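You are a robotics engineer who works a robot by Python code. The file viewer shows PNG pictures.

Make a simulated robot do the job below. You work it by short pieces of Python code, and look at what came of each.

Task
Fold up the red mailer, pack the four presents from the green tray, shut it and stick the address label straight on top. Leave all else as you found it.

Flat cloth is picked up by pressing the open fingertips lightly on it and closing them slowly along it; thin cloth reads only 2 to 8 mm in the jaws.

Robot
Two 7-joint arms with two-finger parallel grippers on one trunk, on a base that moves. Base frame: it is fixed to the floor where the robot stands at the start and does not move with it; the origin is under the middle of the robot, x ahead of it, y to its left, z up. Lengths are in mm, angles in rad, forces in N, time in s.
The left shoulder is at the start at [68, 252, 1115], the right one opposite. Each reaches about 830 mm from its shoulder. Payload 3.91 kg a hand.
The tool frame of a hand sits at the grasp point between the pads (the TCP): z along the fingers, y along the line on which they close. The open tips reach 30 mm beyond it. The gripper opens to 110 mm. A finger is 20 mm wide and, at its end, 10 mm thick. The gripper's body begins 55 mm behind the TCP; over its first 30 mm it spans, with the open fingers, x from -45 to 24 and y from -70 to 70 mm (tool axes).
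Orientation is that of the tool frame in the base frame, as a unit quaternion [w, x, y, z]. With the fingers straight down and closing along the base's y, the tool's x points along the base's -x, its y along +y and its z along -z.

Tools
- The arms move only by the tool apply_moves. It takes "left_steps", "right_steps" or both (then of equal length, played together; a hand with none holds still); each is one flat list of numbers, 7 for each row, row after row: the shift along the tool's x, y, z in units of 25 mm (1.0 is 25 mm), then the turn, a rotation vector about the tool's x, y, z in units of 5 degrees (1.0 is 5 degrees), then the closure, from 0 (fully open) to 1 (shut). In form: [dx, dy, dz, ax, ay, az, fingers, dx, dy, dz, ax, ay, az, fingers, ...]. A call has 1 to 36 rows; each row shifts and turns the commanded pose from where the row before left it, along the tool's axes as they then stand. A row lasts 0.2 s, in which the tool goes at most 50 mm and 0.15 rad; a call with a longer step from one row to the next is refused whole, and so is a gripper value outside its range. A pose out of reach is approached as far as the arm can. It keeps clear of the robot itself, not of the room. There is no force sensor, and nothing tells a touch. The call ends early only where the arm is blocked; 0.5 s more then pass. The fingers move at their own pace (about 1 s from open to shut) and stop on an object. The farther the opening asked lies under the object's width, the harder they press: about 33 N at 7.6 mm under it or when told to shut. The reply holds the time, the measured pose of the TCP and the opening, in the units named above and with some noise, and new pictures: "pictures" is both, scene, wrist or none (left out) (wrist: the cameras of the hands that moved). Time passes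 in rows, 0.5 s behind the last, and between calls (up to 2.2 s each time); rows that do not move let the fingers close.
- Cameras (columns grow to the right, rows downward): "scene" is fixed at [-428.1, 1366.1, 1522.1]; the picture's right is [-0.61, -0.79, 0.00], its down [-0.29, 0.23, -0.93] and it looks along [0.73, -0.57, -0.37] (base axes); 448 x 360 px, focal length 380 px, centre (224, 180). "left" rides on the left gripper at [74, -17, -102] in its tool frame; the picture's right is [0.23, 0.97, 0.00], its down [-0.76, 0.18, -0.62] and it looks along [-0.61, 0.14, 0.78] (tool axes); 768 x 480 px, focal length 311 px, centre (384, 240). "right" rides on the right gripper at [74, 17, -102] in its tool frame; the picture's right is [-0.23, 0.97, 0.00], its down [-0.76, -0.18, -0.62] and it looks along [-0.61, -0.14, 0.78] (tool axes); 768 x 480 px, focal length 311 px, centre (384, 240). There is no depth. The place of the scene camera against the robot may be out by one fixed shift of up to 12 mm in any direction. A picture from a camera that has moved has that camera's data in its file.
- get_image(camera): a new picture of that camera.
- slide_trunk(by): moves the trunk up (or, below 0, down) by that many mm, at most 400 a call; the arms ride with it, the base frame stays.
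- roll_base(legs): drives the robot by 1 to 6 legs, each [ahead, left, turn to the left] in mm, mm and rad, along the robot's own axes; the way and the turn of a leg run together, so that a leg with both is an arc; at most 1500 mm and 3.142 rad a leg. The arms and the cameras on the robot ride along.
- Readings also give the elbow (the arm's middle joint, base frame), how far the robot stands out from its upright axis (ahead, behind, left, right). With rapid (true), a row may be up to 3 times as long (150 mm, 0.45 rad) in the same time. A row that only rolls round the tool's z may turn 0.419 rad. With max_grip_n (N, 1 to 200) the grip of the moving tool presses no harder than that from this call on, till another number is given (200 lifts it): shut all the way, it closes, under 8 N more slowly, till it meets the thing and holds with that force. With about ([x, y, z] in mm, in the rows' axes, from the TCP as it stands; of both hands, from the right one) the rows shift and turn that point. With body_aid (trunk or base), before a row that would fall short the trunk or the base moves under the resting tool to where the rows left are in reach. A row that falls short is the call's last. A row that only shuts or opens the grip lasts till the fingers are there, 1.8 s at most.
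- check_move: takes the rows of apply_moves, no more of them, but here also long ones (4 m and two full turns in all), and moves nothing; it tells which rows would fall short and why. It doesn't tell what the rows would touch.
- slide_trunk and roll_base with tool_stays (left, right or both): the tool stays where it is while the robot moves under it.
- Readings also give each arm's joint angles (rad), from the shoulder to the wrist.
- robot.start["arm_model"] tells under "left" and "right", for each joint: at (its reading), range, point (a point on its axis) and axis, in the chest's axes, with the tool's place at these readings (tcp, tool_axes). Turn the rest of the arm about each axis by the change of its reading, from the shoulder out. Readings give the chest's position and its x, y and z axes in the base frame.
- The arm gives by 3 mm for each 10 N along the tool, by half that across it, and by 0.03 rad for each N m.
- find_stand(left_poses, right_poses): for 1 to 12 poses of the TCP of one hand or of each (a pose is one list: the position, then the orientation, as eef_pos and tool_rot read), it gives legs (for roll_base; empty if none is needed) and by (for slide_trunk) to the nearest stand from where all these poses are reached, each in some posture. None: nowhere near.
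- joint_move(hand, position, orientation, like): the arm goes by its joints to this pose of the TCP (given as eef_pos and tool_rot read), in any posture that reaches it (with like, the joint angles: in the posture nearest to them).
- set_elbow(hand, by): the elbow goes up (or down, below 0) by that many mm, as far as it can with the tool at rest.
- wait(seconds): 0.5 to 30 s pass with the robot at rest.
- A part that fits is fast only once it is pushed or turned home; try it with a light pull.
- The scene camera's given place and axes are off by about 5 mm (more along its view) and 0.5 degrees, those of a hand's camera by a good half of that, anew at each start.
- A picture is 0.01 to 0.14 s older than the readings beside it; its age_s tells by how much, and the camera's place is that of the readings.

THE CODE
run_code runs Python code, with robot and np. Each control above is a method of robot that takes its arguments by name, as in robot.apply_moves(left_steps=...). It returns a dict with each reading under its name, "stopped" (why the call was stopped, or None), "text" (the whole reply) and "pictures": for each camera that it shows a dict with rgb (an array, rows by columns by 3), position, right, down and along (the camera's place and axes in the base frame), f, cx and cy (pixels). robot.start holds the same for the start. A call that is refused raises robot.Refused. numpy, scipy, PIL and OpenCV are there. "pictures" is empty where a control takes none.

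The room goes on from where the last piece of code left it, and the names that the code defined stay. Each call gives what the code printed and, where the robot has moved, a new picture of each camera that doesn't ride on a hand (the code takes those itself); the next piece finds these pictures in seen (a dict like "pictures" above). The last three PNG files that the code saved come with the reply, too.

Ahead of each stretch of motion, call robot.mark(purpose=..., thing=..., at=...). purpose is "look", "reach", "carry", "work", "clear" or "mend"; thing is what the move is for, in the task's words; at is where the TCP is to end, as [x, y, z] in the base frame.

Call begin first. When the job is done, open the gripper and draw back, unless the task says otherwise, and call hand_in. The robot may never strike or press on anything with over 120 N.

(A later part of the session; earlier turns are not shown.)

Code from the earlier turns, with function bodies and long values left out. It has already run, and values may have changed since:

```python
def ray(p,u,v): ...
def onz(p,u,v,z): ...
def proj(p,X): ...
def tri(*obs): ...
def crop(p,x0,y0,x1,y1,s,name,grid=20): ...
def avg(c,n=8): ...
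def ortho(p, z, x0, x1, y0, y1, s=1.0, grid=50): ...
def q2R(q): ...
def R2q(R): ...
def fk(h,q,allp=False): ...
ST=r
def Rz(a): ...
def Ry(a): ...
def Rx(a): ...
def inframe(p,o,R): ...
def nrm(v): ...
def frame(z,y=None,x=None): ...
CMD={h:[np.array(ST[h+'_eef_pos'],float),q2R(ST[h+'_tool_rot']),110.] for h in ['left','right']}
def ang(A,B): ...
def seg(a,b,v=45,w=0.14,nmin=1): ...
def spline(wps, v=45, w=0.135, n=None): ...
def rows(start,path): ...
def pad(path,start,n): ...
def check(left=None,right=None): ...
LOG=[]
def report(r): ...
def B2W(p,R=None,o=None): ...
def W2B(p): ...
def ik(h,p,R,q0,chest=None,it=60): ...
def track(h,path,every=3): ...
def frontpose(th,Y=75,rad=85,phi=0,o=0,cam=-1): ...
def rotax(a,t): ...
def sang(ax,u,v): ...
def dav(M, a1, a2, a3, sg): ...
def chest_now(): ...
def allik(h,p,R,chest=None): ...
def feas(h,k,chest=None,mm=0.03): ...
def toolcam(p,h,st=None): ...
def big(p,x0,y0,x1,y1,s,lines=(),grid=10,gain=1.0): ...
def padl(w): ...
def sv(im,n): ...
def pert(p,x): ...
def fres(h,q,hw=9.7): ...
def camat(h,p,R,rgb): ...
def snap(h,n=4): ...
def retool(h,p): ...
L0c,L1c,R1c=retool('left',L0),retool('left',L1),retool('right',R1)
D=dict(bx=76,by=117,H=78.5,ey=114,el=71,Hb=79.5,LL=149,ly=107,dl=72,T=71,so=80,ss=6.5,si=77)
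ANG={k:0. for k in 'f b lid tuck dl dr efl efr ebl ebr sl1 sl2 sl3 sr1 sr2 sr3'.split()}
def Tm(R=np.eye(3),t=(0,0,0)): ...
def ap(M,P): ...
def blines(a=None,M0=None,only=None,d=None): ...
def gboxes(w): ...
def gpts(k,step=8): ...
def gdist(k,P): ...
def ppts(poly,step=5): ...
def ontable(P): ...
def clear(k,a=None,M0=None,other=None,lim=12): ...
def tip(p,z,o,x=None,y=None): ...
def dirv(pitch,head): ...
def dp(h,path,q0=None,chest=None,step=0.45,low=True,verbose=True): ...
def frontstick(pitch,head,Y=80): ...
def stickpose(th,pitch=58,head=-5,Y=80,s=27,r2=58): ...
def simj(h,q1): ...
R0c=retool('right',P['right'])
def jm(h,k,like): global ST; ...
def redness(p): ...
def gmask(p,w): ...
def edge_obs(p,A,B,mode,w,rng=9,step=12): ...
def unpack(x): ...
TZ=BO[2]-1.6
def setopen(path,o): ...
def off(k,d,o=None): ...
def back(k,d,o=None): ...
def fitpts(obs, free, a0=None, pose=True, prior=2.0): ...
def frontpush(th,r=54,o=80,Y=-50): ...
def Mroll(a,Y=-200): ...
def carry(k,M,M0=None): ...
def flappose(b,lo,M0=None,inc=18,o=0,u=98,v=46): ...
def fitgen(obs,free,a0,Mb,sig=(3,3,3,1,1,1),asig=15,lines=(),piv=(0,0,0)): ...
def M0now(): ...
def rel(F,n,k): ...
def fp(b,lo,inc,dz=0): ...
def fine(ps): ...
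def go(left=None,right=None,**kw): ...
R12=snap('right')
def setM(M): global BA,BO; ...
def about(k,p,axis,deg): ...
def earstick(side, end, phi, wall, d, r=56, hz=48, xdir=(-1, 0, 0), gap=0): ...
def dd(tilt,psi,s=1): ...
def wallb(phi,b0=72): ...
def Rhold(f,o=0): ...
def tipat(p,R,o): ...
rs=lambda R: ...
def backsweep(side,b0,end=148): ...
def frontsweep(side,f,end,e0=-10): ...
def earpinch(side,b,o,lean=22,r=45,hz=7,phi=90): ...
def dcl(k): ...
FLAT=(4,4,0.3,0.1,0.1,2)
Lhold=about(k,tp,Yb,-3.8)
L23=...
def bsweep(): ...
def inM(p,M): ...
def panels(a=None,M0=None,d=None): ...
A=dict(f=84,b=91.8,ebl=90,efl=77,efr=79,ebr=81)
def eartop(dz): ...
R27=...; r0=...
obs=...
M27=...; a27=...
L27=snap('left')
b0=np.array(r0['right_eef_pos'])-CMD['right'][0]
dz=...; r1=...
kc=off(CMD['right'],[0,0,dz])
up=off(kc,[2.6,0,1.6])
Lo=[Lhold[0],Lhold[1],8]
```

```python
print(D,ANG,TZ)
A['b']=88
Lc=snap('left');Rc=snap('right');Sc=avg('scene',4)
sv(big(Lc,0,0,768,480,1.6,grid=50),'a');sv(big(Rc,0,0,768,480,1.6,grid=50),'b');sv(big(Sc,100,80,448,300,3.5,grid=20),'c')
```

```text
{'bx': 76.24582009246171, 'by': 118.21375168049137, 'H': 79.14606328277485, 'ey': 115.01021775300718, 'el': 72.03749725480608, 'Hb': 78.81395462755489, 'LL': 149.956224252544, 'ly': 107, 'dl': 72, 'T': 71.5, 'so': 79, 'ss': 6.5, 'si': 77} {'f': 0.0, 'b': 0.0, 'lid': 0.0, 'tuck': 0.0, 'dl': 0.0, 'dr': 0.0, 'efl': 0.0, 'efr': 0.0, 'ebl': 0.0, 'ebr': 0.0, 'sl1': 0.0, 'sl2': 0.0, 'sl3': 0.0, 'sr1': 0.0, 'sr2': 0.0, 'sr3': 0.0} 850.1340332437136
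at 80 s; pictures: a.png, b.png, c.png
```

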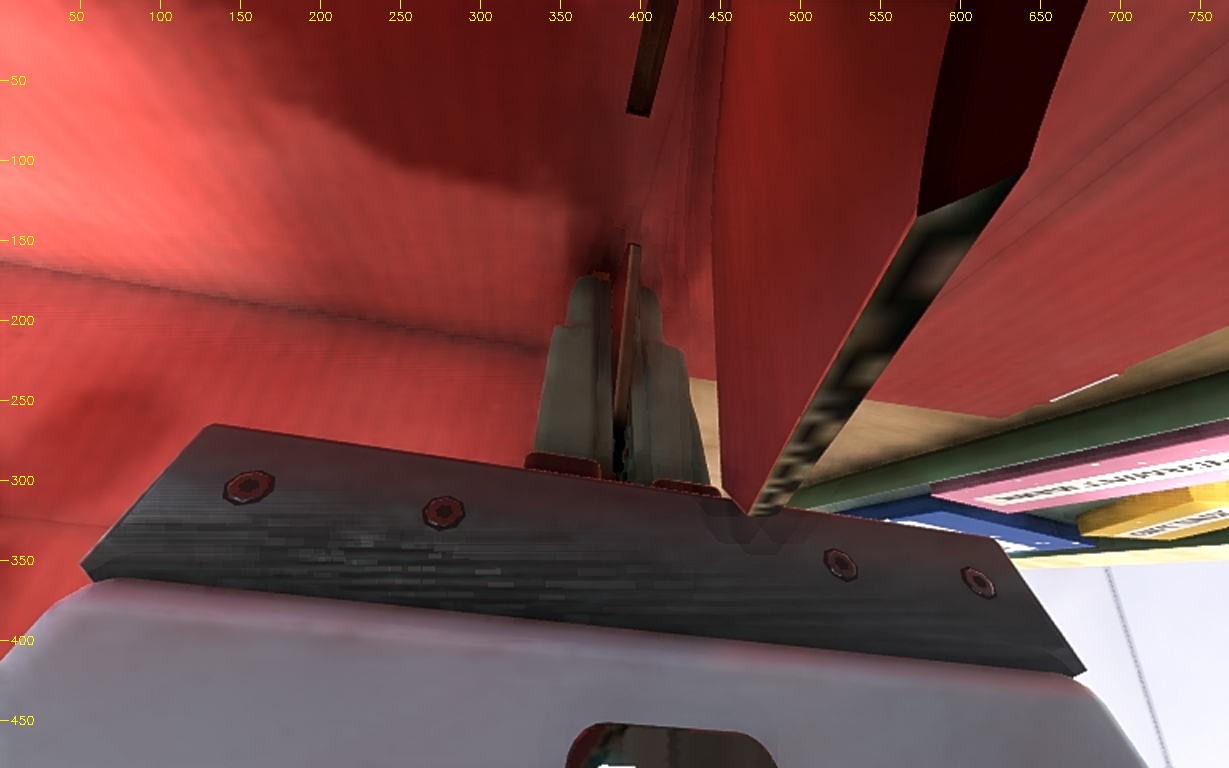

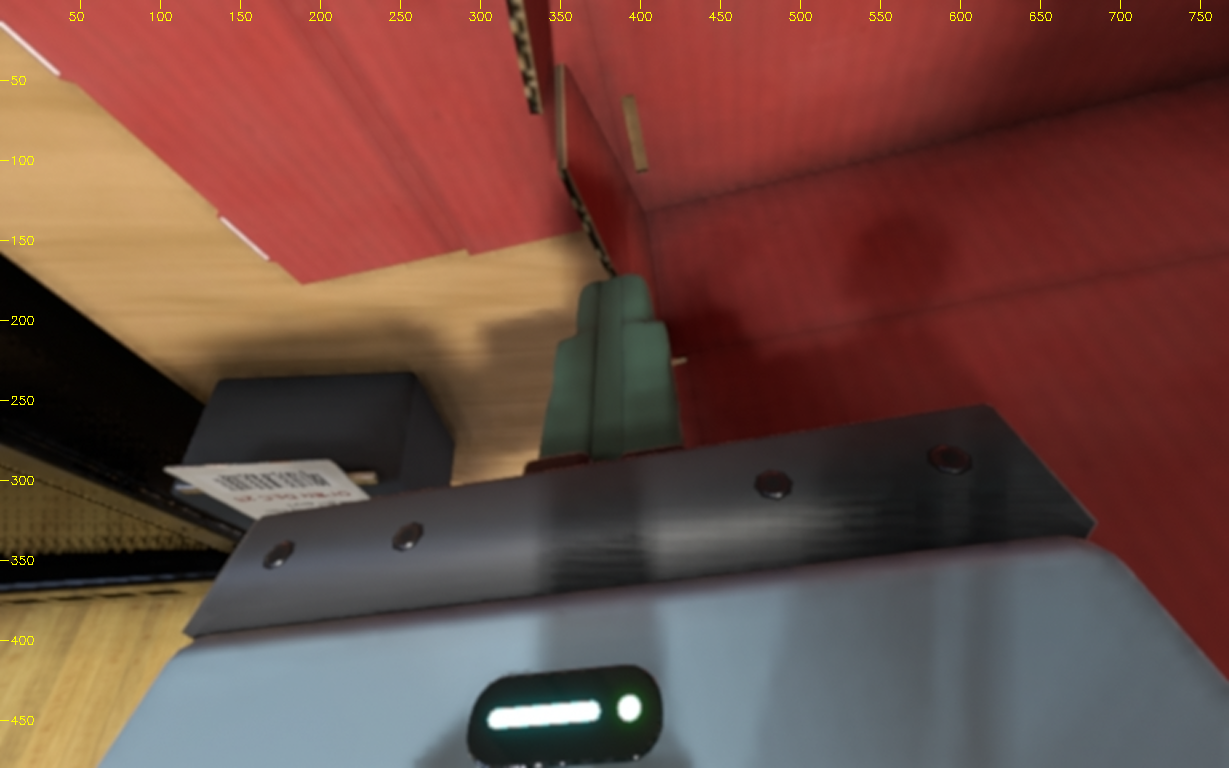

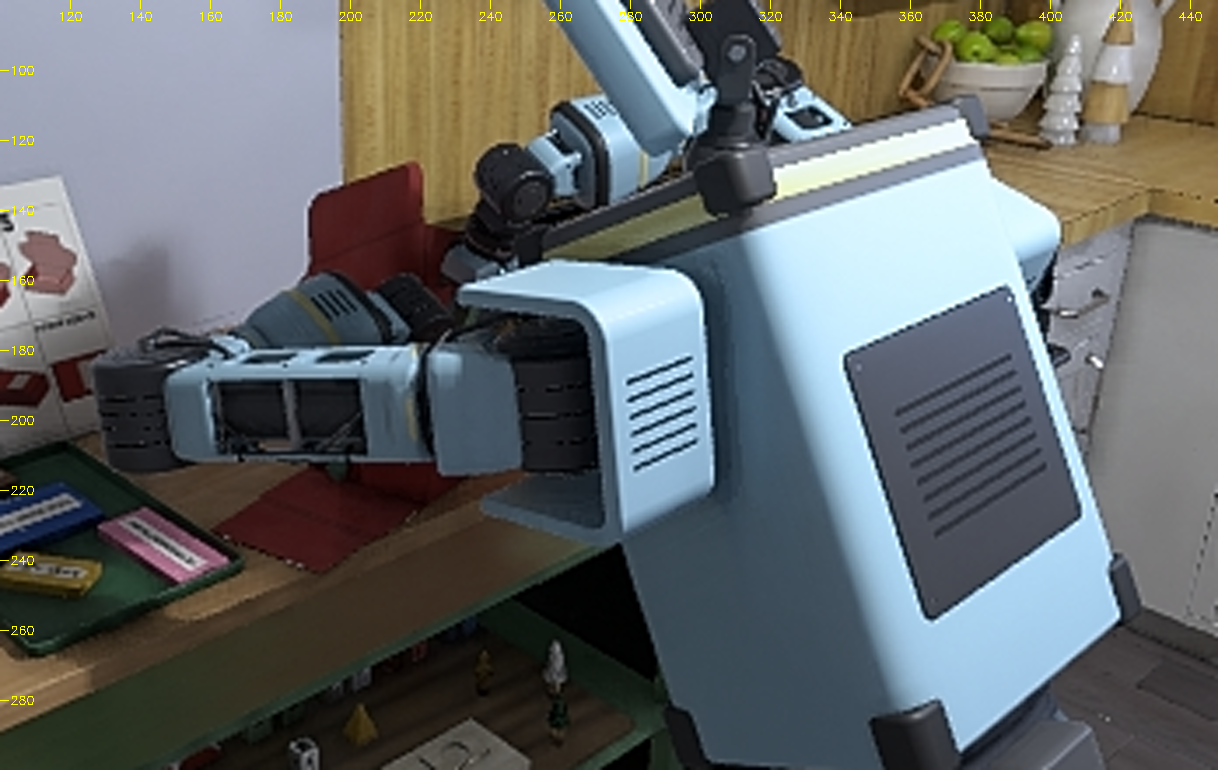

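```python
def sp(s,I,w,t,X=-5,lean=0):
    # I: inner finger's pad tip corner (u inward from the side crease, Z); t: wrist leaning outward
    tr=np.radians(t);c=np.array(I,float)-w/2*np.array([np.cos(tr),np.sin(tr)])
    z=Ry(-lean)@np.array([0,-s*np.sin(tr),-np.cos(tr)]);x=Ry(-lean)@np.array([-1.,0,0])
    return tip([X,s*(118.2-c[0]),c[1]],z,w,x=x)
def chain(t1,phi,a,off_=1.2):
    d=lambda t:np.array([-np.cos(np.radians(t)),np.sin(np.radians(t))])
    p=np.array([0,-1.2])+79*d(t1)+6.5*d(t1+phi/2)+a*d(t1+phi)
    return p-off_*d(t1+phi+90)
def spC(s,C,w,t,X=-5,lean=0):
    tr=np.radians(t);return sp(s,np.array(C)-10*np.array([np.cos(tr),np.sin(tr)]),w,t,X,lean)
def spIO(s,I,O,X=-5,lean=0):
    d=np.array(I,float)-O;return sp(s,I,float(np.hypot(*d)),float(np.degrees(np.arctan2(d[1],d[0]))),X,lean)
Lhold=[CMD['left'][0].copy(),CMD['left'][1].copy(),0.]
A.update(f=85,b=88)
Mr=Mroll(-6.5,118.2)
Lroll=carry(Lhold,Mr)
pre=sp(-1,(-176,16),0,45)
k1=off(CMD['right'],(-12,-25,22))
k2=sp(-1,(-120,85),0,28)
k3=sp(-1,(-172,50),0,42)
Rp=spline([CMD['right'],k1,k2,k3,pre])
n=len(Rp);print(n)
Lp=[Lhold]*2+seg(Lhold,Lroll,nmin=n-2)
for i,k in enumerate(Rp):
    fr=max(0,(i-1)/(n-2));print(i,W2B(k[0]+30*k[1][:,2]).round(),clear(k,A,Mroll(-6.5*fr,118.2),lim=25),dcl(k),'ymin %.0f'%min(P[P[:,2]<925][:,1].min() if (P[:,2]<925).any() else 999 for P in gpts(k).values()))
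check(Lp,Rp)
S=[pre,sp(-1,(-136,10),0,45),spC(-1,chain(20,14,48),0,45),spC(-1,chain(45,30,45),0,42),spC(-1,chain(70,42,44),15,35),sp(-1,(23,113),50,28),spIO(-1,(43,97),(-12,68)),spIO(-1,(50,70),(-2,52)),spIO(-1,(40,46),(-2,38)),spIO(-1,(24,33),(-2,31)),spIO(-1,(9,28),(-2,28))]
pp=Rp+spline(S)
q0=np.array(ST['right_joints']) if 'right_joints' in ST else None
print([k for k in ST.keys()])
res=dp('right',pp,q0)
check(None,pp)
```

```text
8
0 [  30. -152.   99.]  disp f- 149 ymin 999
1 [  20. -174.   98.]  disp body 136 ymin 999
2 [  12. -192.   95.]  disp body 120 ymin 999
3 [   5. -210.   91.]  disp body 103 ymin 999
4 [  -2. -230.   87.]  disp body 86 ymin 999
5 [  -6. -258.   78.]  disp body 70 ymin 273
6 [  -5. -288.   55.] sr3/fing 19 disp body 63 ymin 224
7 [  -5. -294.   16.] sr3/fing 22, table/f+ 18, table/f- 11 disp body 56 ymin 107
every row is in reach
['stopped', 'text', 'clock', 'left_eef_pos', 'left_tool_rot', 'left_opening', 'left_joint angles', 'left_elbow', 'right_eef_pos', 'right_tool_rot', 'right_opening', 'right_joint angles', 'right_elbow', 'trunk travel left (down, up)', 'robot x, y, heading', 'stands out', 'chest position', 'chest axes', 'pictures', "left joints allow a turn about the tool's z of", "right joints allow a turn about the tool's z of"]
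right jumps 0 min margin 0.58 at 6 psi 88..108 q0 [ 2.23  0.63 -1.67  1.87  1.43 -1.33  1.02] qN [ 2.27  0.42 -1.91  1.7   1.74 -1.3   0.97] elb [ 538.   83. 1167.] [ 562.  145. 1178.]
every row is in reach
at 80 s; pictures: scene
```

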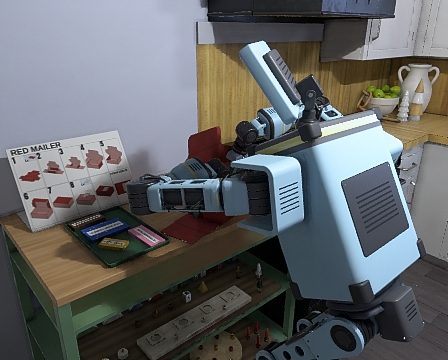

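```python
for t,u,Z in ((45,-176,16),(42,-174,20),(40,-174,20),(42,-136,10),(42,-155,12)):
    k=sp(-1,(u,Z),0,t);P=np.vstack(list(gpts(k).values()));print(t,u,Z,'min z over stove %.0f'%(P[P[:,1]<150][:,2].min() if (P[:,1]<150).any() else 9999),clear(k,A,Mr,lim=25))
print(ST['chest position'],ST['robot x, y, heading'],ST['left_eef_pos'],ST['right_eef_pos'])
o,_=panels(A,Mr);print([W2B(p).round() for p in o['tabr0']])
```

```text
45 -176 16 min z over stove 878 sr3/fing 22, table/f+ 18, table/f- 11
42 -174 20 min z over stove 888 sr3/fing 17, table/f+ 22, table/f- 15
40 -174 20 min z over stove 892 sr3/fing 17, table/f+ 22, table/f- 15
42 -136 10 min z over stove 921 sr3/fing -6, table/f+ 12, table/f- 5, table/g- 24
42 -155 12 min z over stove 895 sr3/fing 4, table/f+ 14, table/f- 7
[214.3, 488.6, 1130.8] [163.0, 488.0, 0.054] [628.0, 650.1, 883.5] [714.6, 424.0, 957.6]
[array([ -54., -278.,   45.]), array([ -28., -278.,   45.]), array([ -29., -281.,   45.]), array([ -53., -281.,   45.])]
at 80 s; pictures: none, as the robot has not moved
```

```python
Ls=[(np.array([[500,140,907],[1100,140,907]]),(0,255,0)),(np.array([[500,165,850],[1100,165,850]]),(0,255,255)),(np.array([[500,150,907],[1100,150,907]]),(255,0,255))]
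sv(big(Rc,0,100,260,420,3.5,lines=Ls,grid=20,gain=2.0),'a')
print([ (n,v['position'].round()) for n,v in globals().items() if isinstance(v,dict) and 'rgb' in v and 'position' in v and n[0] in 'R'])
```

```text
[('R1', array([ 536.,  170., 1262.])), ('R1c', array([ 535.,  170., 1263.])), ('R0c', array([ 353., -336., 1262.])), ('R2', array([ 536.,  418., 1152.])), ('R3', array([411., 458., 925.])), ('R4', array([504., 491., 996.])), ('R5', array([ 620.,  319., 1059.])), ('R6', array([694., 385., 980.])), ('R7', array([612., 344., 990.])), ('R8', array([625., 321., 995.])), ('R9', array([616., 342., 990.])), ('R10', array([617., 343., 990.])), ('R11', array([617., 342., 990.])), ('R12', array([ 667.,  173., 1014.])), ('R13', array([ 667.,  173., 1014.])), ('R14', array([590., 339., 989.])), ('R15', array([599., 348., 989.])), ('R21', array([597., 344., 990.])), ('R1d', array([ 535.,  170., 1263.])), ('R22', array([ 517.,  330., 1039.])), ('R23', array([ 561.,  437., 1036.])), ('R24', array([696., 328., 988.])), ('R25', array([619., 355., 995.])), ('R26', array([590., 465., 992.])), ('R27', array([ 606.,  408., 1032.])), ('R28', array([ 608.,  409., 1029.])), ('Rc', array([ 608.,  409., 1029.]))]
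at 80 s; pictures: a.png
```

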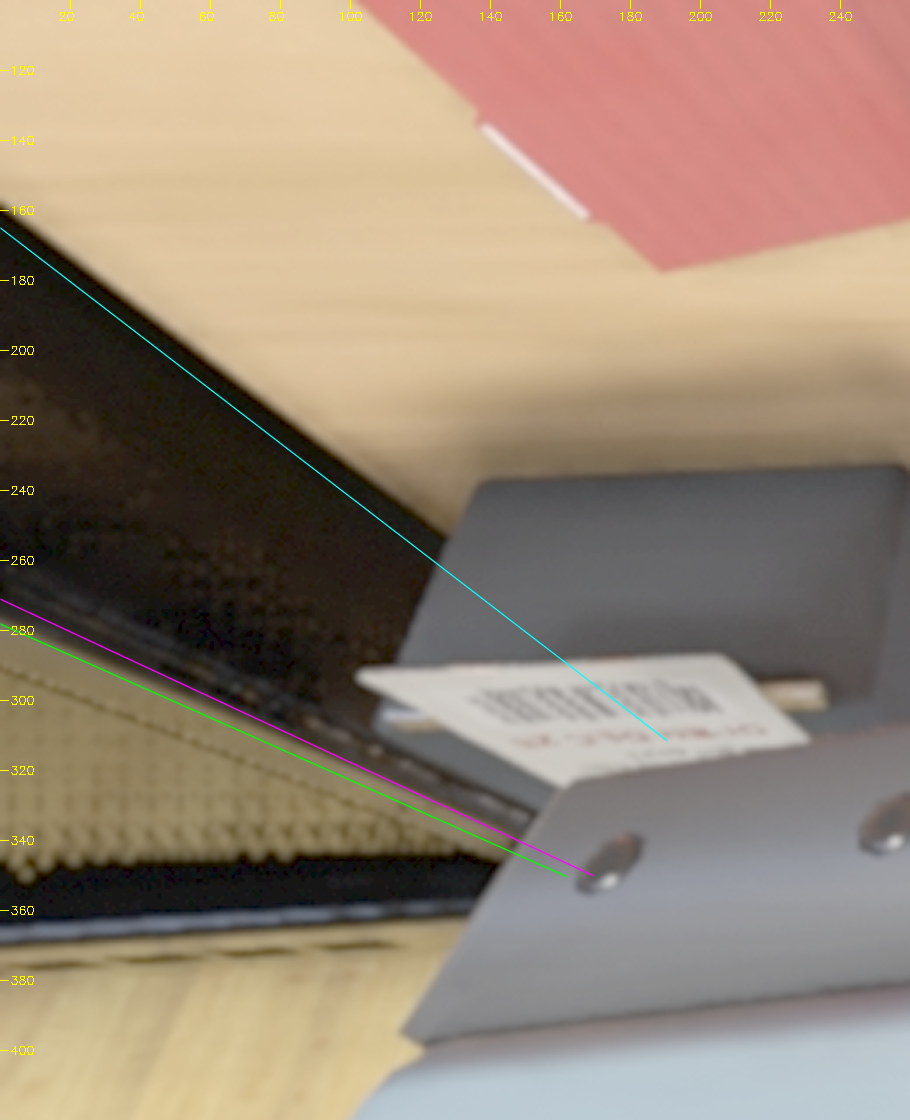

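```python
g=lambda im:np.clip(255*(im/255.)**0.5,0,255).astype(np.uint8)
sv(np.hstack([g(ortho(p,907,550,950,20,260,1.6,grid=20)) for p in (R1c,R12,Rc)]),'a')
```

```text
at 80 s; pictures: a.png
```

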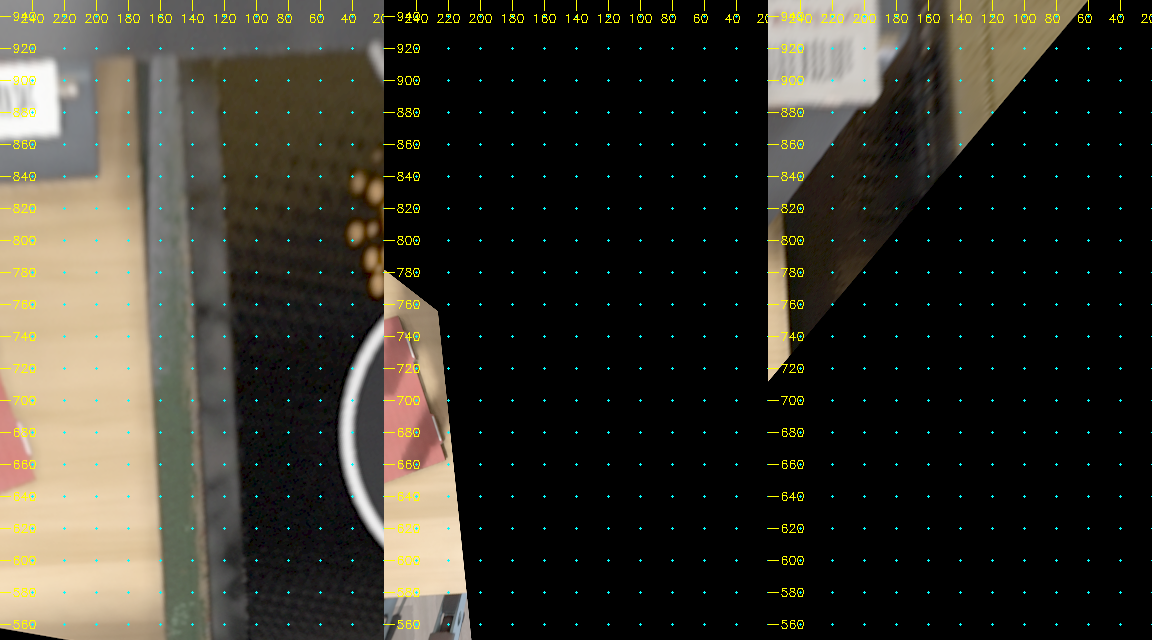

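```python
sv(np.vstack([g(R1c['rgb']),g(R0c['rgb'])]),'a')
STV=np.array([[x,y,z] for x in range(560,930,8) for y,z in [(133+(x-600)*0.047,907),(133+(x-600)*0.047,890),(133+(x-600)*0.047,870),(110,907),(90,907),(60,907)]],float)
def scl(k): r=gdist(k,STV);n=min(r,key=r.get);return 'stove %s %.0f'%(n,r[n])
Mr=Mroll(-12,118.2)
o,_=panels(A,Mr);print([W2B(p).round() for p in o['sr3']])
for t in (45,40):
    tr=np.radians(t);ax=np.array([np.sin(tr),-np.cos(tr)]);nn=np.array([np.cos(tr),np.sin(tr)])
    E=np.array([-152.,78.])
    for d in (-10,10,30,40):
        c=E-nn*21+ax*d;k=sp(-1,c,0,t);print(t,d,c.round(),clear(k,A,Mr,lim=25),scl(k),dcl(k))
```

```text
[array([ -73., -197.,   67.]), array([  73., -197.,   67.]), array([  70., -272.,   83.]), array([ -71., -272.,   83.])]
45 -10 [-174.   70.] sr3/fing 14 stove body 26 disp body 68
45 10 [-160.   56.] sr3/fing 13 stove body 19 disp body 59
45 30 [-146.   42.] sr3/fing 8 stove body 19 disp body 56
45 40 [-139.   35.] sr3/fing 8 stove body 19 disp body 56
40 -10 [-175.   72.] sr3/fing 14 stove body 37 disp body 72
40 10 [-162.   57.] sr3/fing 13 stove body 26 disp body 61
40 30 [-149.   42.] sr3/fing 8 stove body 25 disp body 56
40 40 [-142.   34.] sr3/fing 8 stove body 25 disp body 56
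at 80 s; pictures: a.png
```

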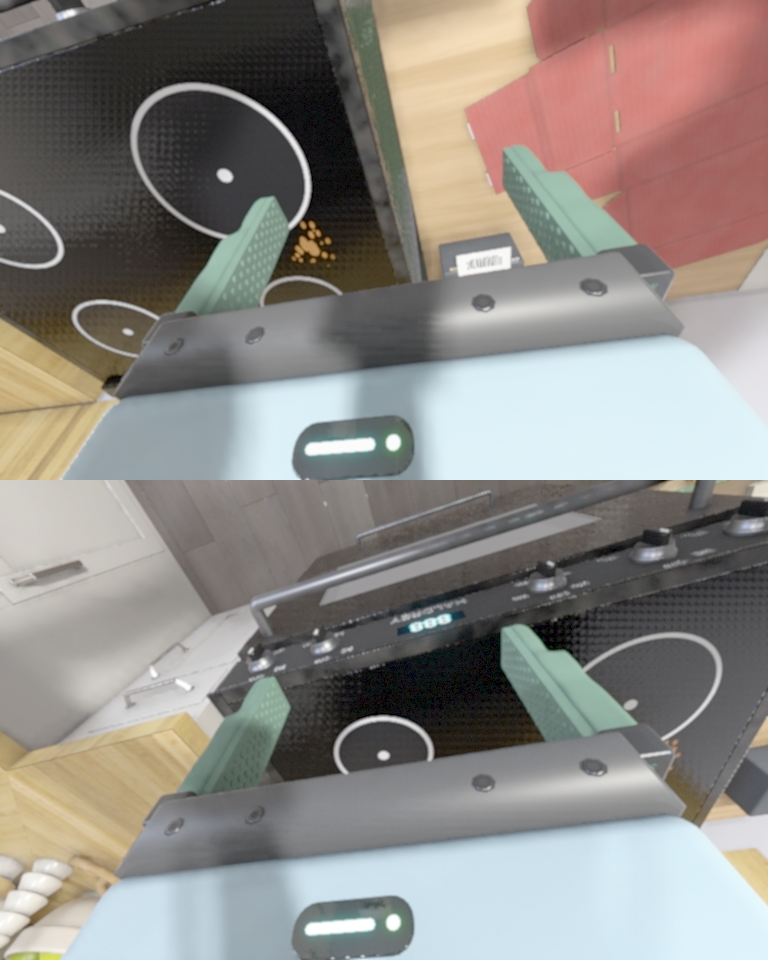

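```python
Lroll=off(carry(Lhold,Mr),(0,0,2))
pre=sp(-1,(-177,72),0,42,X=-3)
k1=off(CMD['right'],(-12,-25,25))
k2=sp(-1,(-115,115),0,26,X=0)
Rp=spline([CMD['right'],k1,k2,pre])
n=len(Rp);print(n)
Lp=[Lhold]*2+seg(Lhold,Lroll,nmin=n-1);Rp=pad(Rp,None,len(Lp))
for i,k in enumerate(Rp):
    fr=max(0,(i-1)/(len(Lp)-2));print(i,W2B(k[0]+30*k[1][:,2]).round(),clear(k,A,Mroll(-12*fr,118.2),lim=25),dcl(k),scl(k))
t=check(Lp,Rp)
if 'every row' in t:
    robot.mark(purpose='reach',thing='red mailer: right side wall',at=[float(x) for x in pre[0]])
    go(Lp,Rp)
    R30=snap('right');L30=snap('left')
    sv(big(R30,0,0,768,480,1.6,lines=blines(A,Mr),grid=50),'a');sv(big(L30,0,0,768,480,1.2,lines=blines(A,Mr),grid=50),'b')
```

```text
8
0 [  31. -149.  103.]  disp f- 152 stove body 215
1 [  22. -169.  107.]  disp f- 142 stove body 194
2 [  16. -186.  110.]  disp f- 134 stove body 175
3 [  10. -202.  112.]  disp body 125 stove body 157
4 [   4. -220.  114.]  disp body 112 stove body 138
5 [  -1. -241.  114.]  disp body 98 stove body 116
6 [  -3. -268.   97.]  disp body 78 stove body 76
7 [  -3. -295.   72.] sr3/fing 15 disp body 70 stove body 33
8 [  -3. -295.   72.] sr3/fing 16 disp body 70 stove body 33
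every row is in reach
left [626.6 657.1 885. ] err [-0.4  0.5  7. ] rot err [0.6 0.2 0.4] open 2.5 q [ 1.82  0.77 -1.53  2.23  0.87 -1.45  1.76] elbow [460.8, 965.6, 1055.3]
right [737.4 230.5 947.1] err [-1.6 -0.4  1.1] rot err [ 0.4 -0.1  0.3] open 0.0 q [ 2.06  0.91 -1.68  1.29  2.34 -1.41  0.02] elbow [489.0, 4.9, 1119.5]
t 81.7 chest [213.0, 490.5, 1129.7] stopped None
>> left joints allow a turn about the tool's z of: [5.411, -2.094]
>> right joints allow a turn about the tool's z of: [3.142, -3.142]
at 82 s; pictures: scene, a.png, b.png
```

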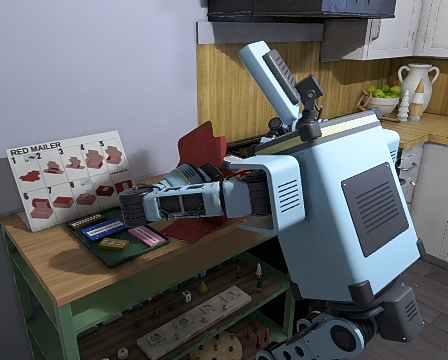

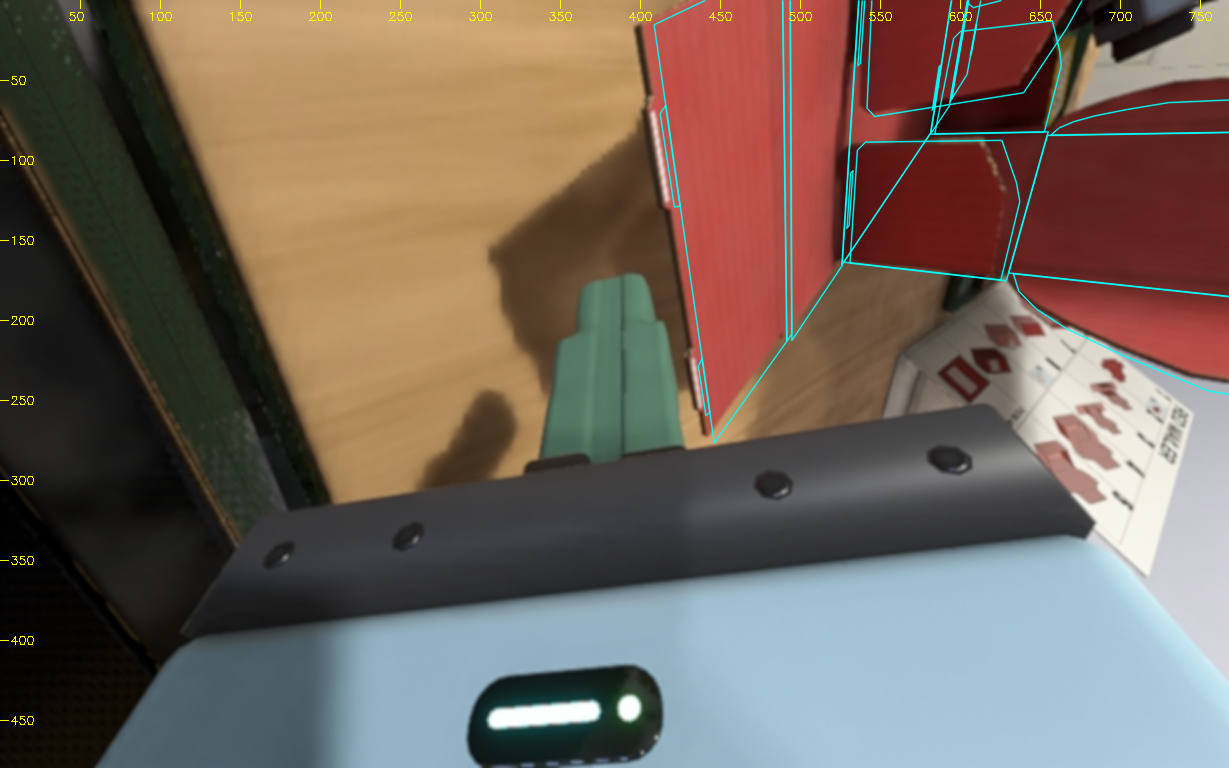

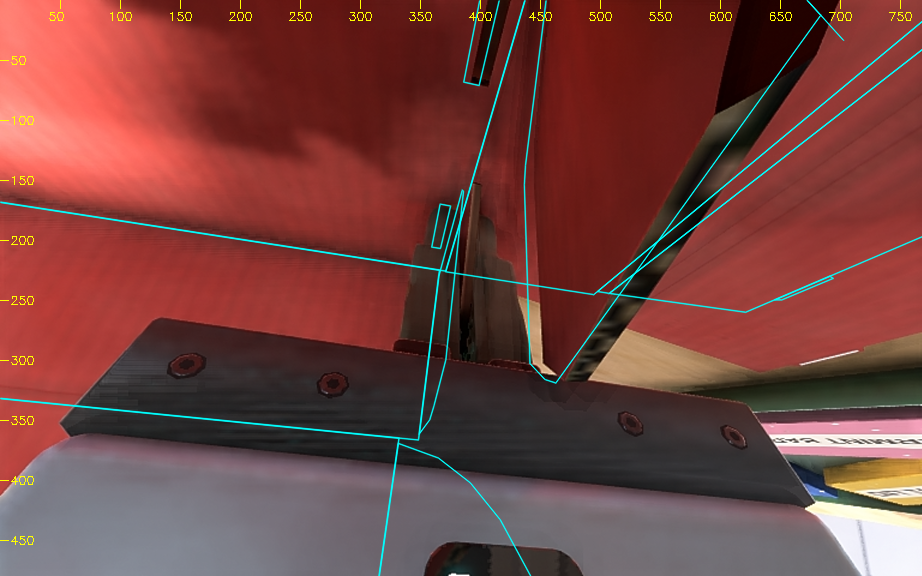

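```python
obs=[(R30,'sr3',(-70.5,-77),(400,17)),(R30,'sr3',(70.5,-77),(441,271)),(R30,'sr1',(77,-79),(493,211)),(R30,'sr1',(77,0),(527,163))]
a_,M_=fitgen(obs,['sr1'],A,Mr,sig=(3,2,1,1.5,0.3,1),piv=(0,118,0))
o,_=panels(a_,M_);E=np.mean([W2B(p) for p in o['tabr0'][2:]],0);print('edge u,Z',E[1]+118.2,E[2],[W2B(p).round() for p in o['sr3']])
t=42;tr=np.radians(t);ax=np.array([np.sin(tr),-np.cos(tr)]);nn=np.array([np.cos(tr),np.sin(tr)])
E2=np.array([E[1]+118.2,E[2]])
ins=sp(-1,E2-nn*20+ax*38,0,42,X=-3)
print(W2B(ins[0]+30*ins[1][:,2]).round(),clear(ins,a_,M_),scl(ins))
p1=seg(CMD['right'],ins,v=30)
w2=[ins,spC(-1,chain(30,22,45),0,42,X=-4)]
p2=seg(*w2,nmin=3)
w3=[w2[-1],spC(-1,chain(50,32,44),0,40),spC(-1,chain(70,40,44),18,35),spC(-1,chain(88,46,44),52,28)]
p3=spline(w3,v=24)
Rp=p1+p2+p3;Lp=[CMD['left']]*len(p1)+seg(CMD['left'],off(Lhold,(0,0,1)),nmin=len(p2)+1)
for k in Rp: print(W2B(k[0]+30*k[1][:,2]).round(),round(k[2]),scl(k))
check(Lp,Rp)
```

```text
pose [-1.5  2.2  0.   0.   0.   0.2] {'sr1': -1.9} res [-0.1 -0.2 -0.1  0.8 -0.1 -0.8  0.1  1.4]
edge u,Z -155.7914265393518 77.7814038593043 [array([ -73., -195.,   64.]), array([  73., -195.,   64.]), array([  70., -271.,   77.]), array([ -71., -271.,   77.])]
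[  -3. -263.   36.] sr3/fing 7 stove body 21
[  -3. -279.   54.] 0 stove body 21
[  -3. -263.   36.] 0 stove body 21
[  -3. -251.   48.] 0 stove body 37
[  -4. -240.   59.] 0 stove body 53
[  -4. -228.   71.] 0 stove body 69
[  -4. -213.   86.] 0 stove body 91
[  -5. -196.   98.] 0 stove body 112
[  -5. -177.  105.] 4 stove body 134
[  -5. -158.  110.] 13 stove body 156
[  -5. -138.  109.] 29 stove body 177
[  -5. -121.   99.] 52 stove body 194
every row is in reach
at 82 s; pictures: scene
```

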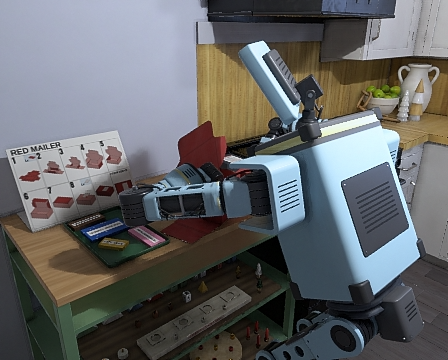

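```python
robot.mark(purpose='work',thing='red mailer: right side wall',at=[float(x) for x in Rp[-1][0]])
go(Lp,Rp)
A.update(sr1=88,sr2=23,sr3=23,efr=88,ebr=88)
R31=snap('right');L31=snap('left')
sv(big(R31,0,0,768,480,1.6,lines=blines(A),grid=50),'a');sv(big(R31,0,0,768,480,1.6,grid=50,gain=1.4),'b');sv(big(L31,0,0,768,480,1.2,lines=blines(A),grid=50),'c')
```

```text
left [627.7 650.4 884.2] err [-0.9 -1.2  6.5] rot err [ 0.1 -0.6  0.2] open 2.5 q [ 1.89  0.64 -1.58  2.17  0.93 -1.64  1.74] elbow [489.0, 933.1, 1066.1]
right [682.  399.9 975.7] err [-0.  -2.3 -1.9] rot err [ 0.2 -0.3  0.2] open 52.1 q [ 2.3   0.68 -1.8   1.69  2.13 -1.16  0.62] elbow [529.4, 68.4, 1170.2]
t 84.3 chest [215.4, 489.0, 1124.9] stopped None
>> left joints allow a turn about the tool's z of: [5.236, -1.571]
>> right joints allow a turn about the tool's z of: [2.793, -3.665]
at 84 s; pictures: scene, a.png, b.png, c.png
```

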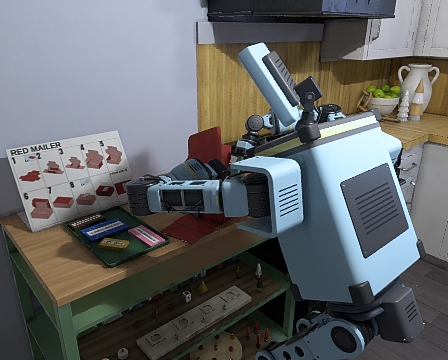

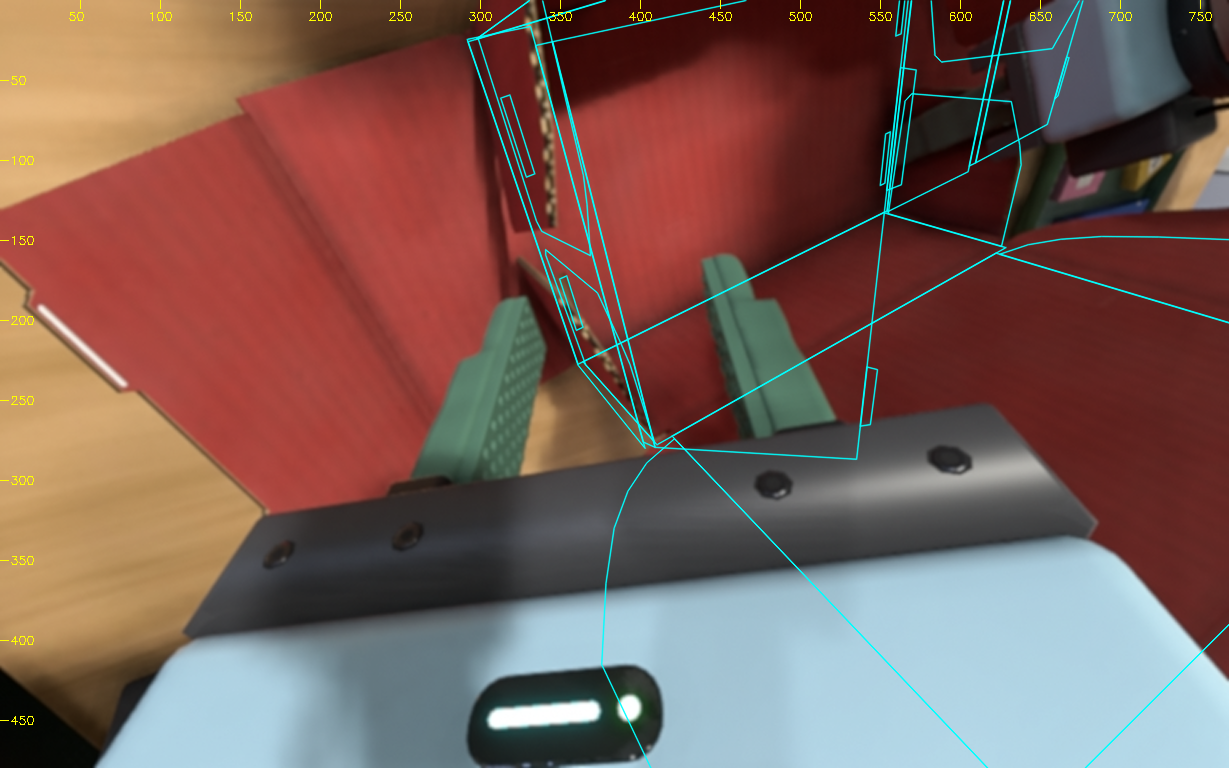

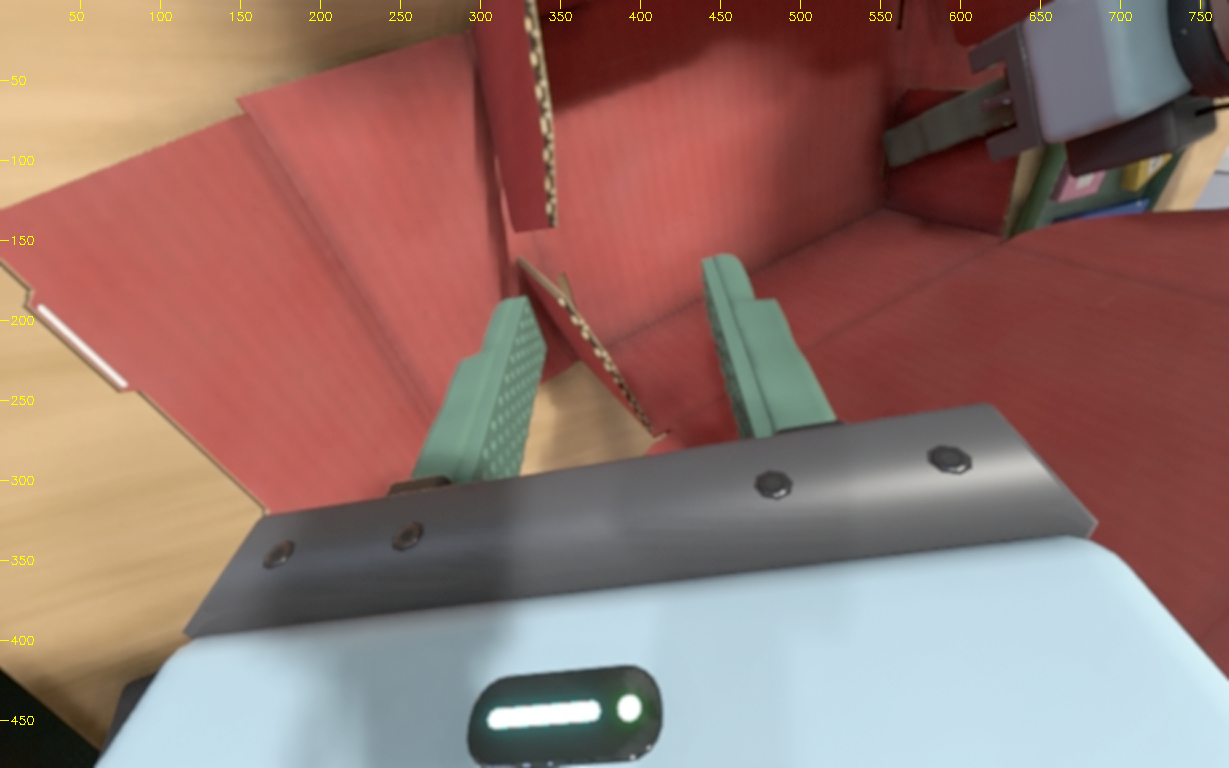

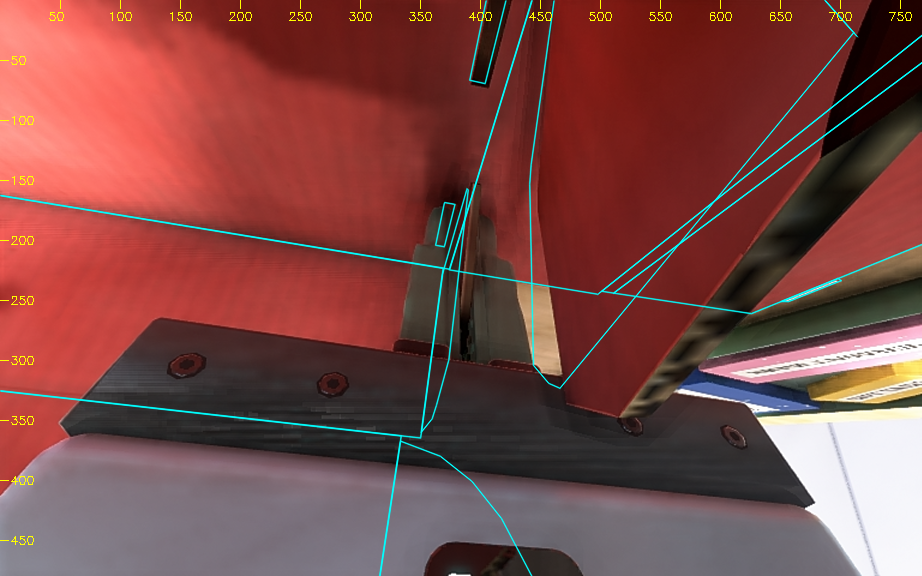

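```python
sv(big(R31,0,0,400,330,3.0,grid=20,gain=1.4),'a')
sv(big(R31,270,0,430,290,4.0,grid=10,gain=1.6),'b')
print(LOG[-1])
```

```text
clock: 84.3
left_eef_pos: [627.7, 650.4, 884.2]
left_tool_rot: [0.226, -0.131, 0.965, 0.031]
left_opening: 2.5
left_joint angles: [1.894, 0.639, -1.583, 2.169, 0.934, -1.635, 1.738]
left_elbow: [489.0, 933.1, 1066.1]
right_eef_pos: [682.0, 399.9, 975.7]
right_tool_rot: [-0.035, -0.152, 0.958, 0.24]
right_opening: 52.1
right_joint angles: [2.297, 0.681, -1.798, 1.691, 2.129, -1.155, 0.62]
right_elbow: [529.4, 68.4, 1170.2]
left joints allow a turn about the tool's z of: [5.236, -1.571]
right joints allow a turn about the tool's z of: [2.793, -3.665]
trunk travel left (down, up): [-383.0, 131.0]
robot x, y, heading: [163.0, 488.1, 0.054]
stands out: [590.0, 299.0, 488.0, 513.0]
chest position: [215.4, 489.0, 1124.9]
chest axes: [[0.8766, 0.0486, -0.4787], [-0.0552, 0.9985, 0.0003], [0.478, 0.0261, 0.878]]
at 84 s; pictures: a.png, b.png
```

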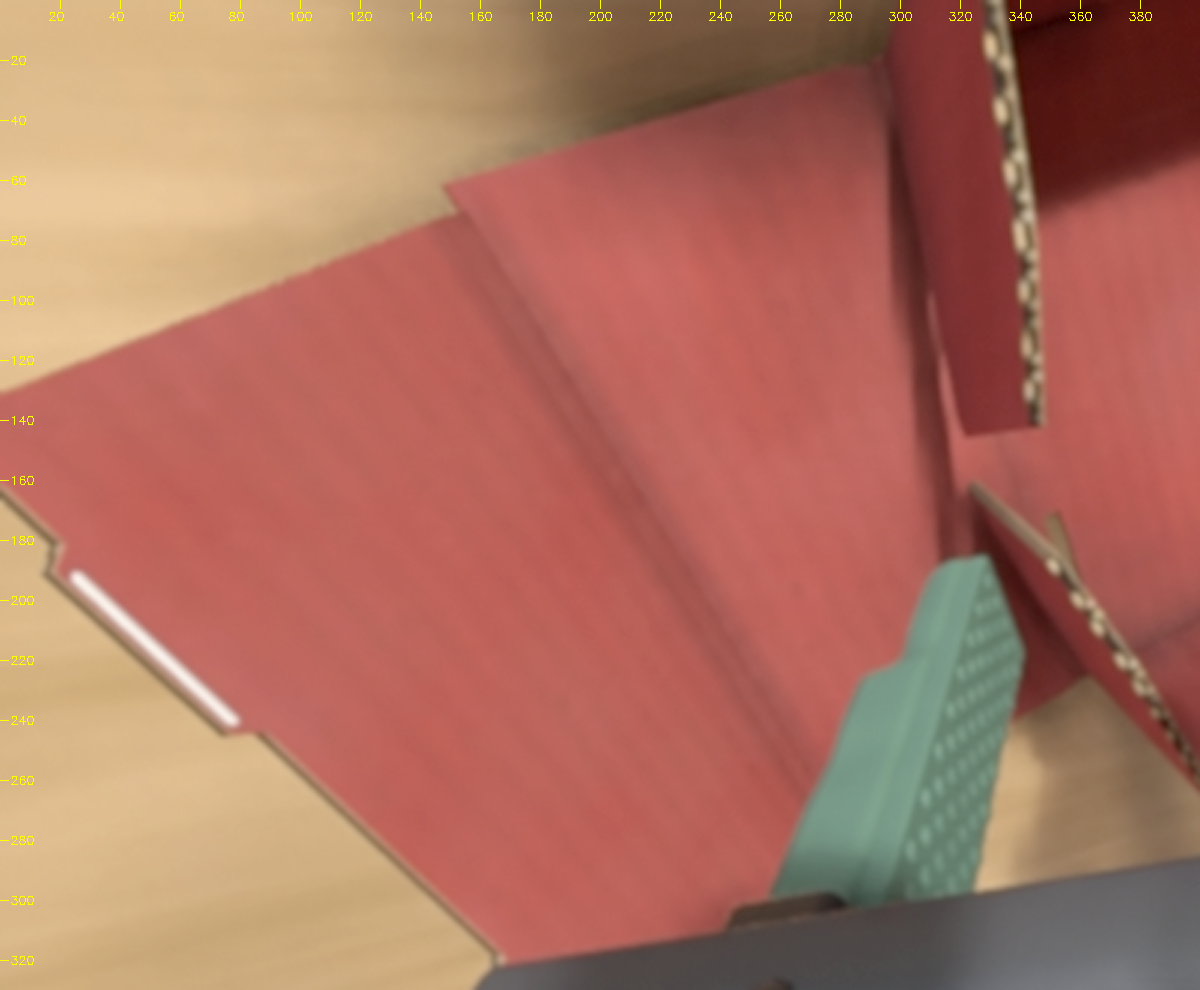

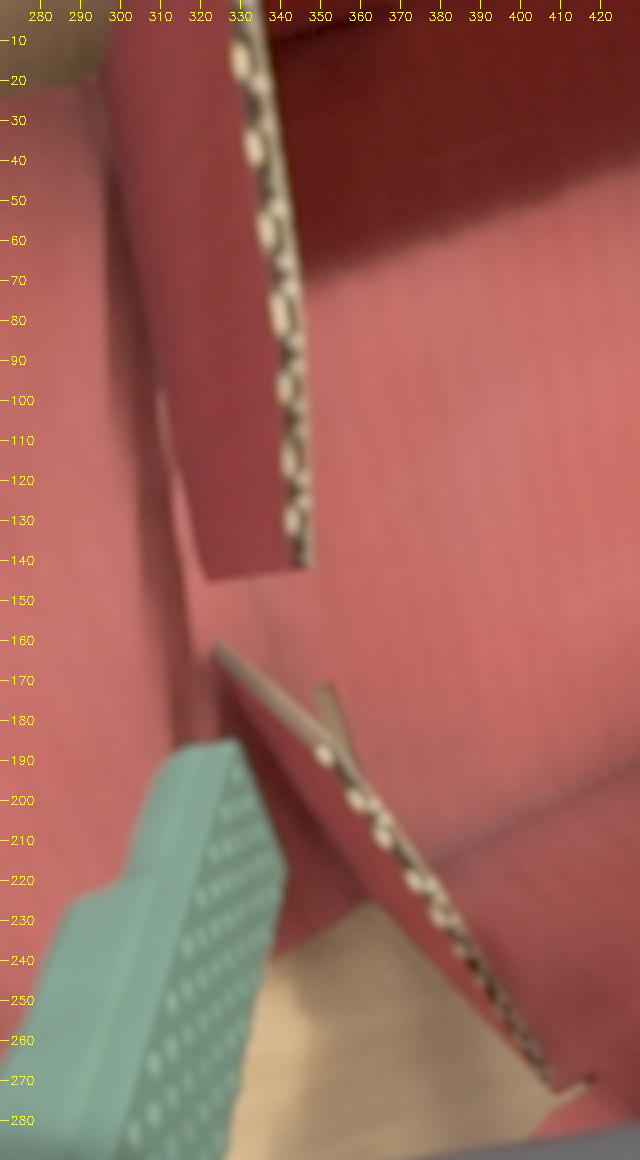

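```python
obs=[(R31,'sr1',(-77,-79),(148,62)),(R31,'sr1',(77,0),(362,226)),(R31,'sr1',(-77,0),(292,20)),(R31,'sr3',(-27.5,-80),(76,244)),(R31,'sr3',(-53.5,-80),(16,191)),(R31,'sr2',(-73,0),(155,71)),
(R31,'ebr',(7,-72),(324,162)),(R31,'ebr',(61,-72),(351,186)),(R31,'efr',(-61,-72),(346,141)),(R31,'efr',(-7,-72),(322,145))]
ln=[(R31,'sr3',(-73,0),(-70.5,-77),(2,130)),(R31,'sr3',(-70.5,-77),(70.5,-77),(165,319)),(R31,'sr1',(77,0),(77,-79),(340,239))]
a_,M_=fitgen(obs,['sr1','sr2','sr3','efr','ebr','f','b'],dict(A,sr1=15,sr2=5,sr3=5,efr=80,ebr=80),M0now(),sig=(3,3,1,1.5,0.3,1),lines=ln,piv=(0,118,0))
sv(big(R31,0,0,768,480,1.6,lines=blines(a_,M_),grid=50,gain=1.4),'a')
o,_=panels(a_,M_)
for n in ('sr1','sr3','efr','ebr'): print(n,[W2B(p).round().tolist() for p in o[n]])
```

```text
pose [-2.4  0.3 -0.  -0.3  0.   0.1] {'sr1': 3.2, 'sr2': 20.2, 'sr3': 29.6, 'efr': 76.4, 'ebr': 77.0, 'f': 73.0, 'b': 90.6} res [ 1.7  0.  -0.3  0.9 -0.7 -0.   0.2  1.1 -0.6 -0.8 -0.1 -0.4 -0.8 -0.6
  0.4  0.1 -0.6  0.1  1.1  1.1  0.2  1.  -0.3]
sr1 [[-79.0, -118.0, 1.0], [75.0, -118.0, 1.0], [75.0, -197.0, 6.0], [-79.0, -197.0, 6.0]]
sr3 [[-75.0, -203.0, 9.0], [71.0, -203.0, 9.0], [68.0, -249.0, 70.0], [-73.0, -249.0, 70.0]]
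efr [[-79.0, -115.0, 5.0], [-16.0, -131.0, 24.0], [-14.0, -132.0, 29.0], [-29.0, -131.0, 80.0], [-50.0, -127.0, 84.0], [-59.0, -125.0, 84.0], [-101.0, -114.0, 74.0]]
ebr [[74.0, -115.0, 5.0], [8.0, -130.0, 4.0], [4.0, -131.0, 8.0], [3.0, -131.0, 62.0], [22.0, -126.0, 71.0], [30.0, -124.0, 75.0], [73.0, -114.0, 78.0]]
at 84 s; pictures: a.png
```

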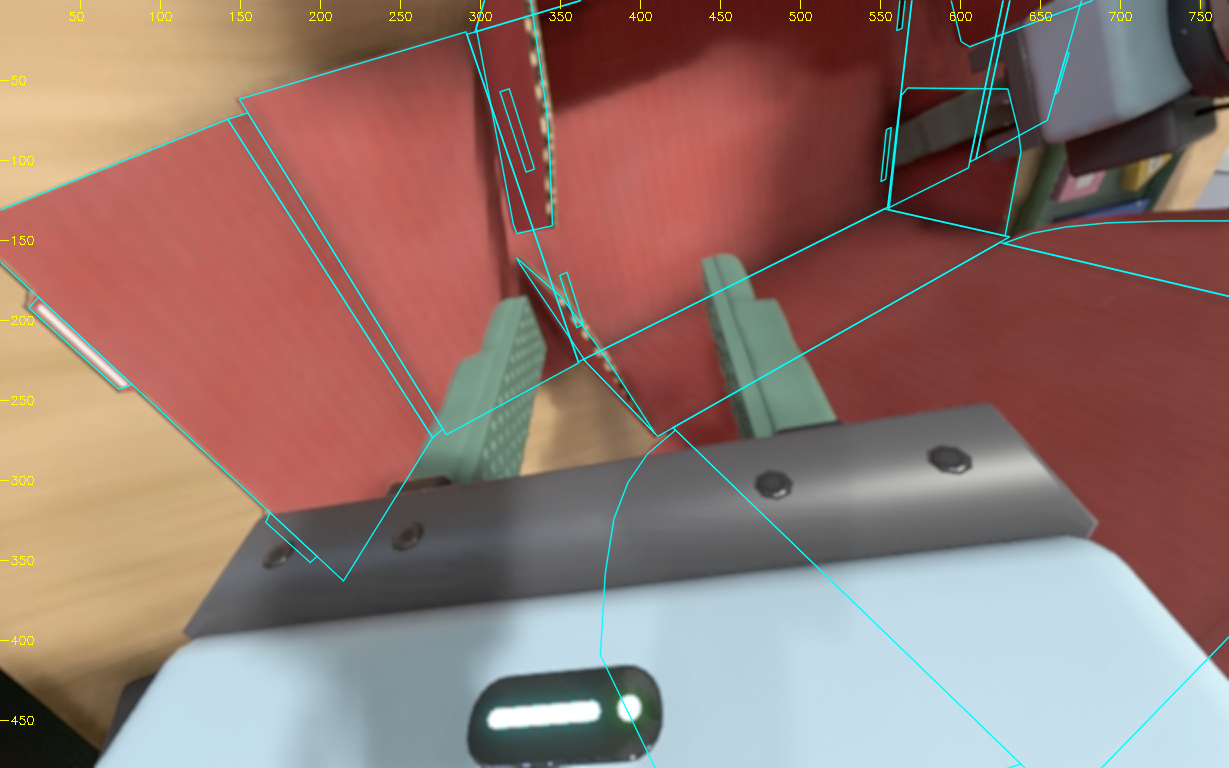

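```python
A.update({k:float(a_[k]) for k in ['sr1','sr2','sr3','efr','ebr','f','b']});M31=M_
Lt=inframe(L31,L31['tcp'],L31['R']);Rt=inframe(R31,R31['tcp'],R31['R'])
for nm,c,pts in (('L',Lt,[(130,265),(622,335),(50,352),(678,418)]),('R',Rt,[(166,322),(617,253),(116,396),(685,326)])):
    for z in (-55,-60,-65): print(nm,z,[onz(c,u,v,z).round(1).tolist() for u,v in pts[:2]])
    for z in (-75,-80,-85): print(nm,z,[onz(c,u,v,z).round(1).tolist() for u,v in pts[2:]])
kL=[L31['tcp'],L31['R'],2.5]
def boxl(k,lo,hi,col):
    c=np.array([[x,y,z] for x in (lo[0],hi[0]) for y in (lo[1],hi[1]) for z in (lo[2],hi[2])])@k[1].T+k[0]
    return [(c[[i,j]],col) for i in range(8) for j in range(i) if bin(i^j).count('1')==1]
G=gboxes(2.5)
sv(big(R31,530,0,768,170,5,lines=sum([boxl(kL,*G[n],(0,255,0)) for n in ('f+','f-','body')],[]),grid=20,gain=1.6),'a')
sv(big(L31,330,0,768,440,2.2,grid=20,gain=1.6),'b')
```

```text
L -55 [[23.4, -53.3, -55.0], [24.3, 52.0, -55.0]]
L -60 [[29.1, -49.0, -60.0], [29.9, 44.0, -60.0]]
L -65 [[34.9, -44.7, -65.0], [35.6, 35.9, -65.0]]
L -75 [[27.6, -50.1, -75.0], [27.9, 46.3, -75.0]]
L -80 [[37.6, -42.7, -80.0], [37.9, 32.4, -80.0]]
L -85 [[47.6, -35.2, -85.0], [47.8, 18.4, -85.0]]
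R -55 [[23.3, -52.6, -55.0], [23.0, 53.6, -55.0]]
R -60 [[28.7, -45.4, -60.0], [28.3, 49.7, -60.0]]
R -65 [[34.0, -38.2, -65.0], [33.7, 45.9, -65.0]]
R -75 [[25.9, -49.3, -75.0], [26.6, 51.5, -75.0]]
R -80 [[34.5, -37.7, -80.0], [35.1, 45.3, -80.0]]
R -85 [[43.2, -26.0, -85.0], [43.6, 39.2, -85.0]]
at 84 s; pictures: a.png, b.png
```

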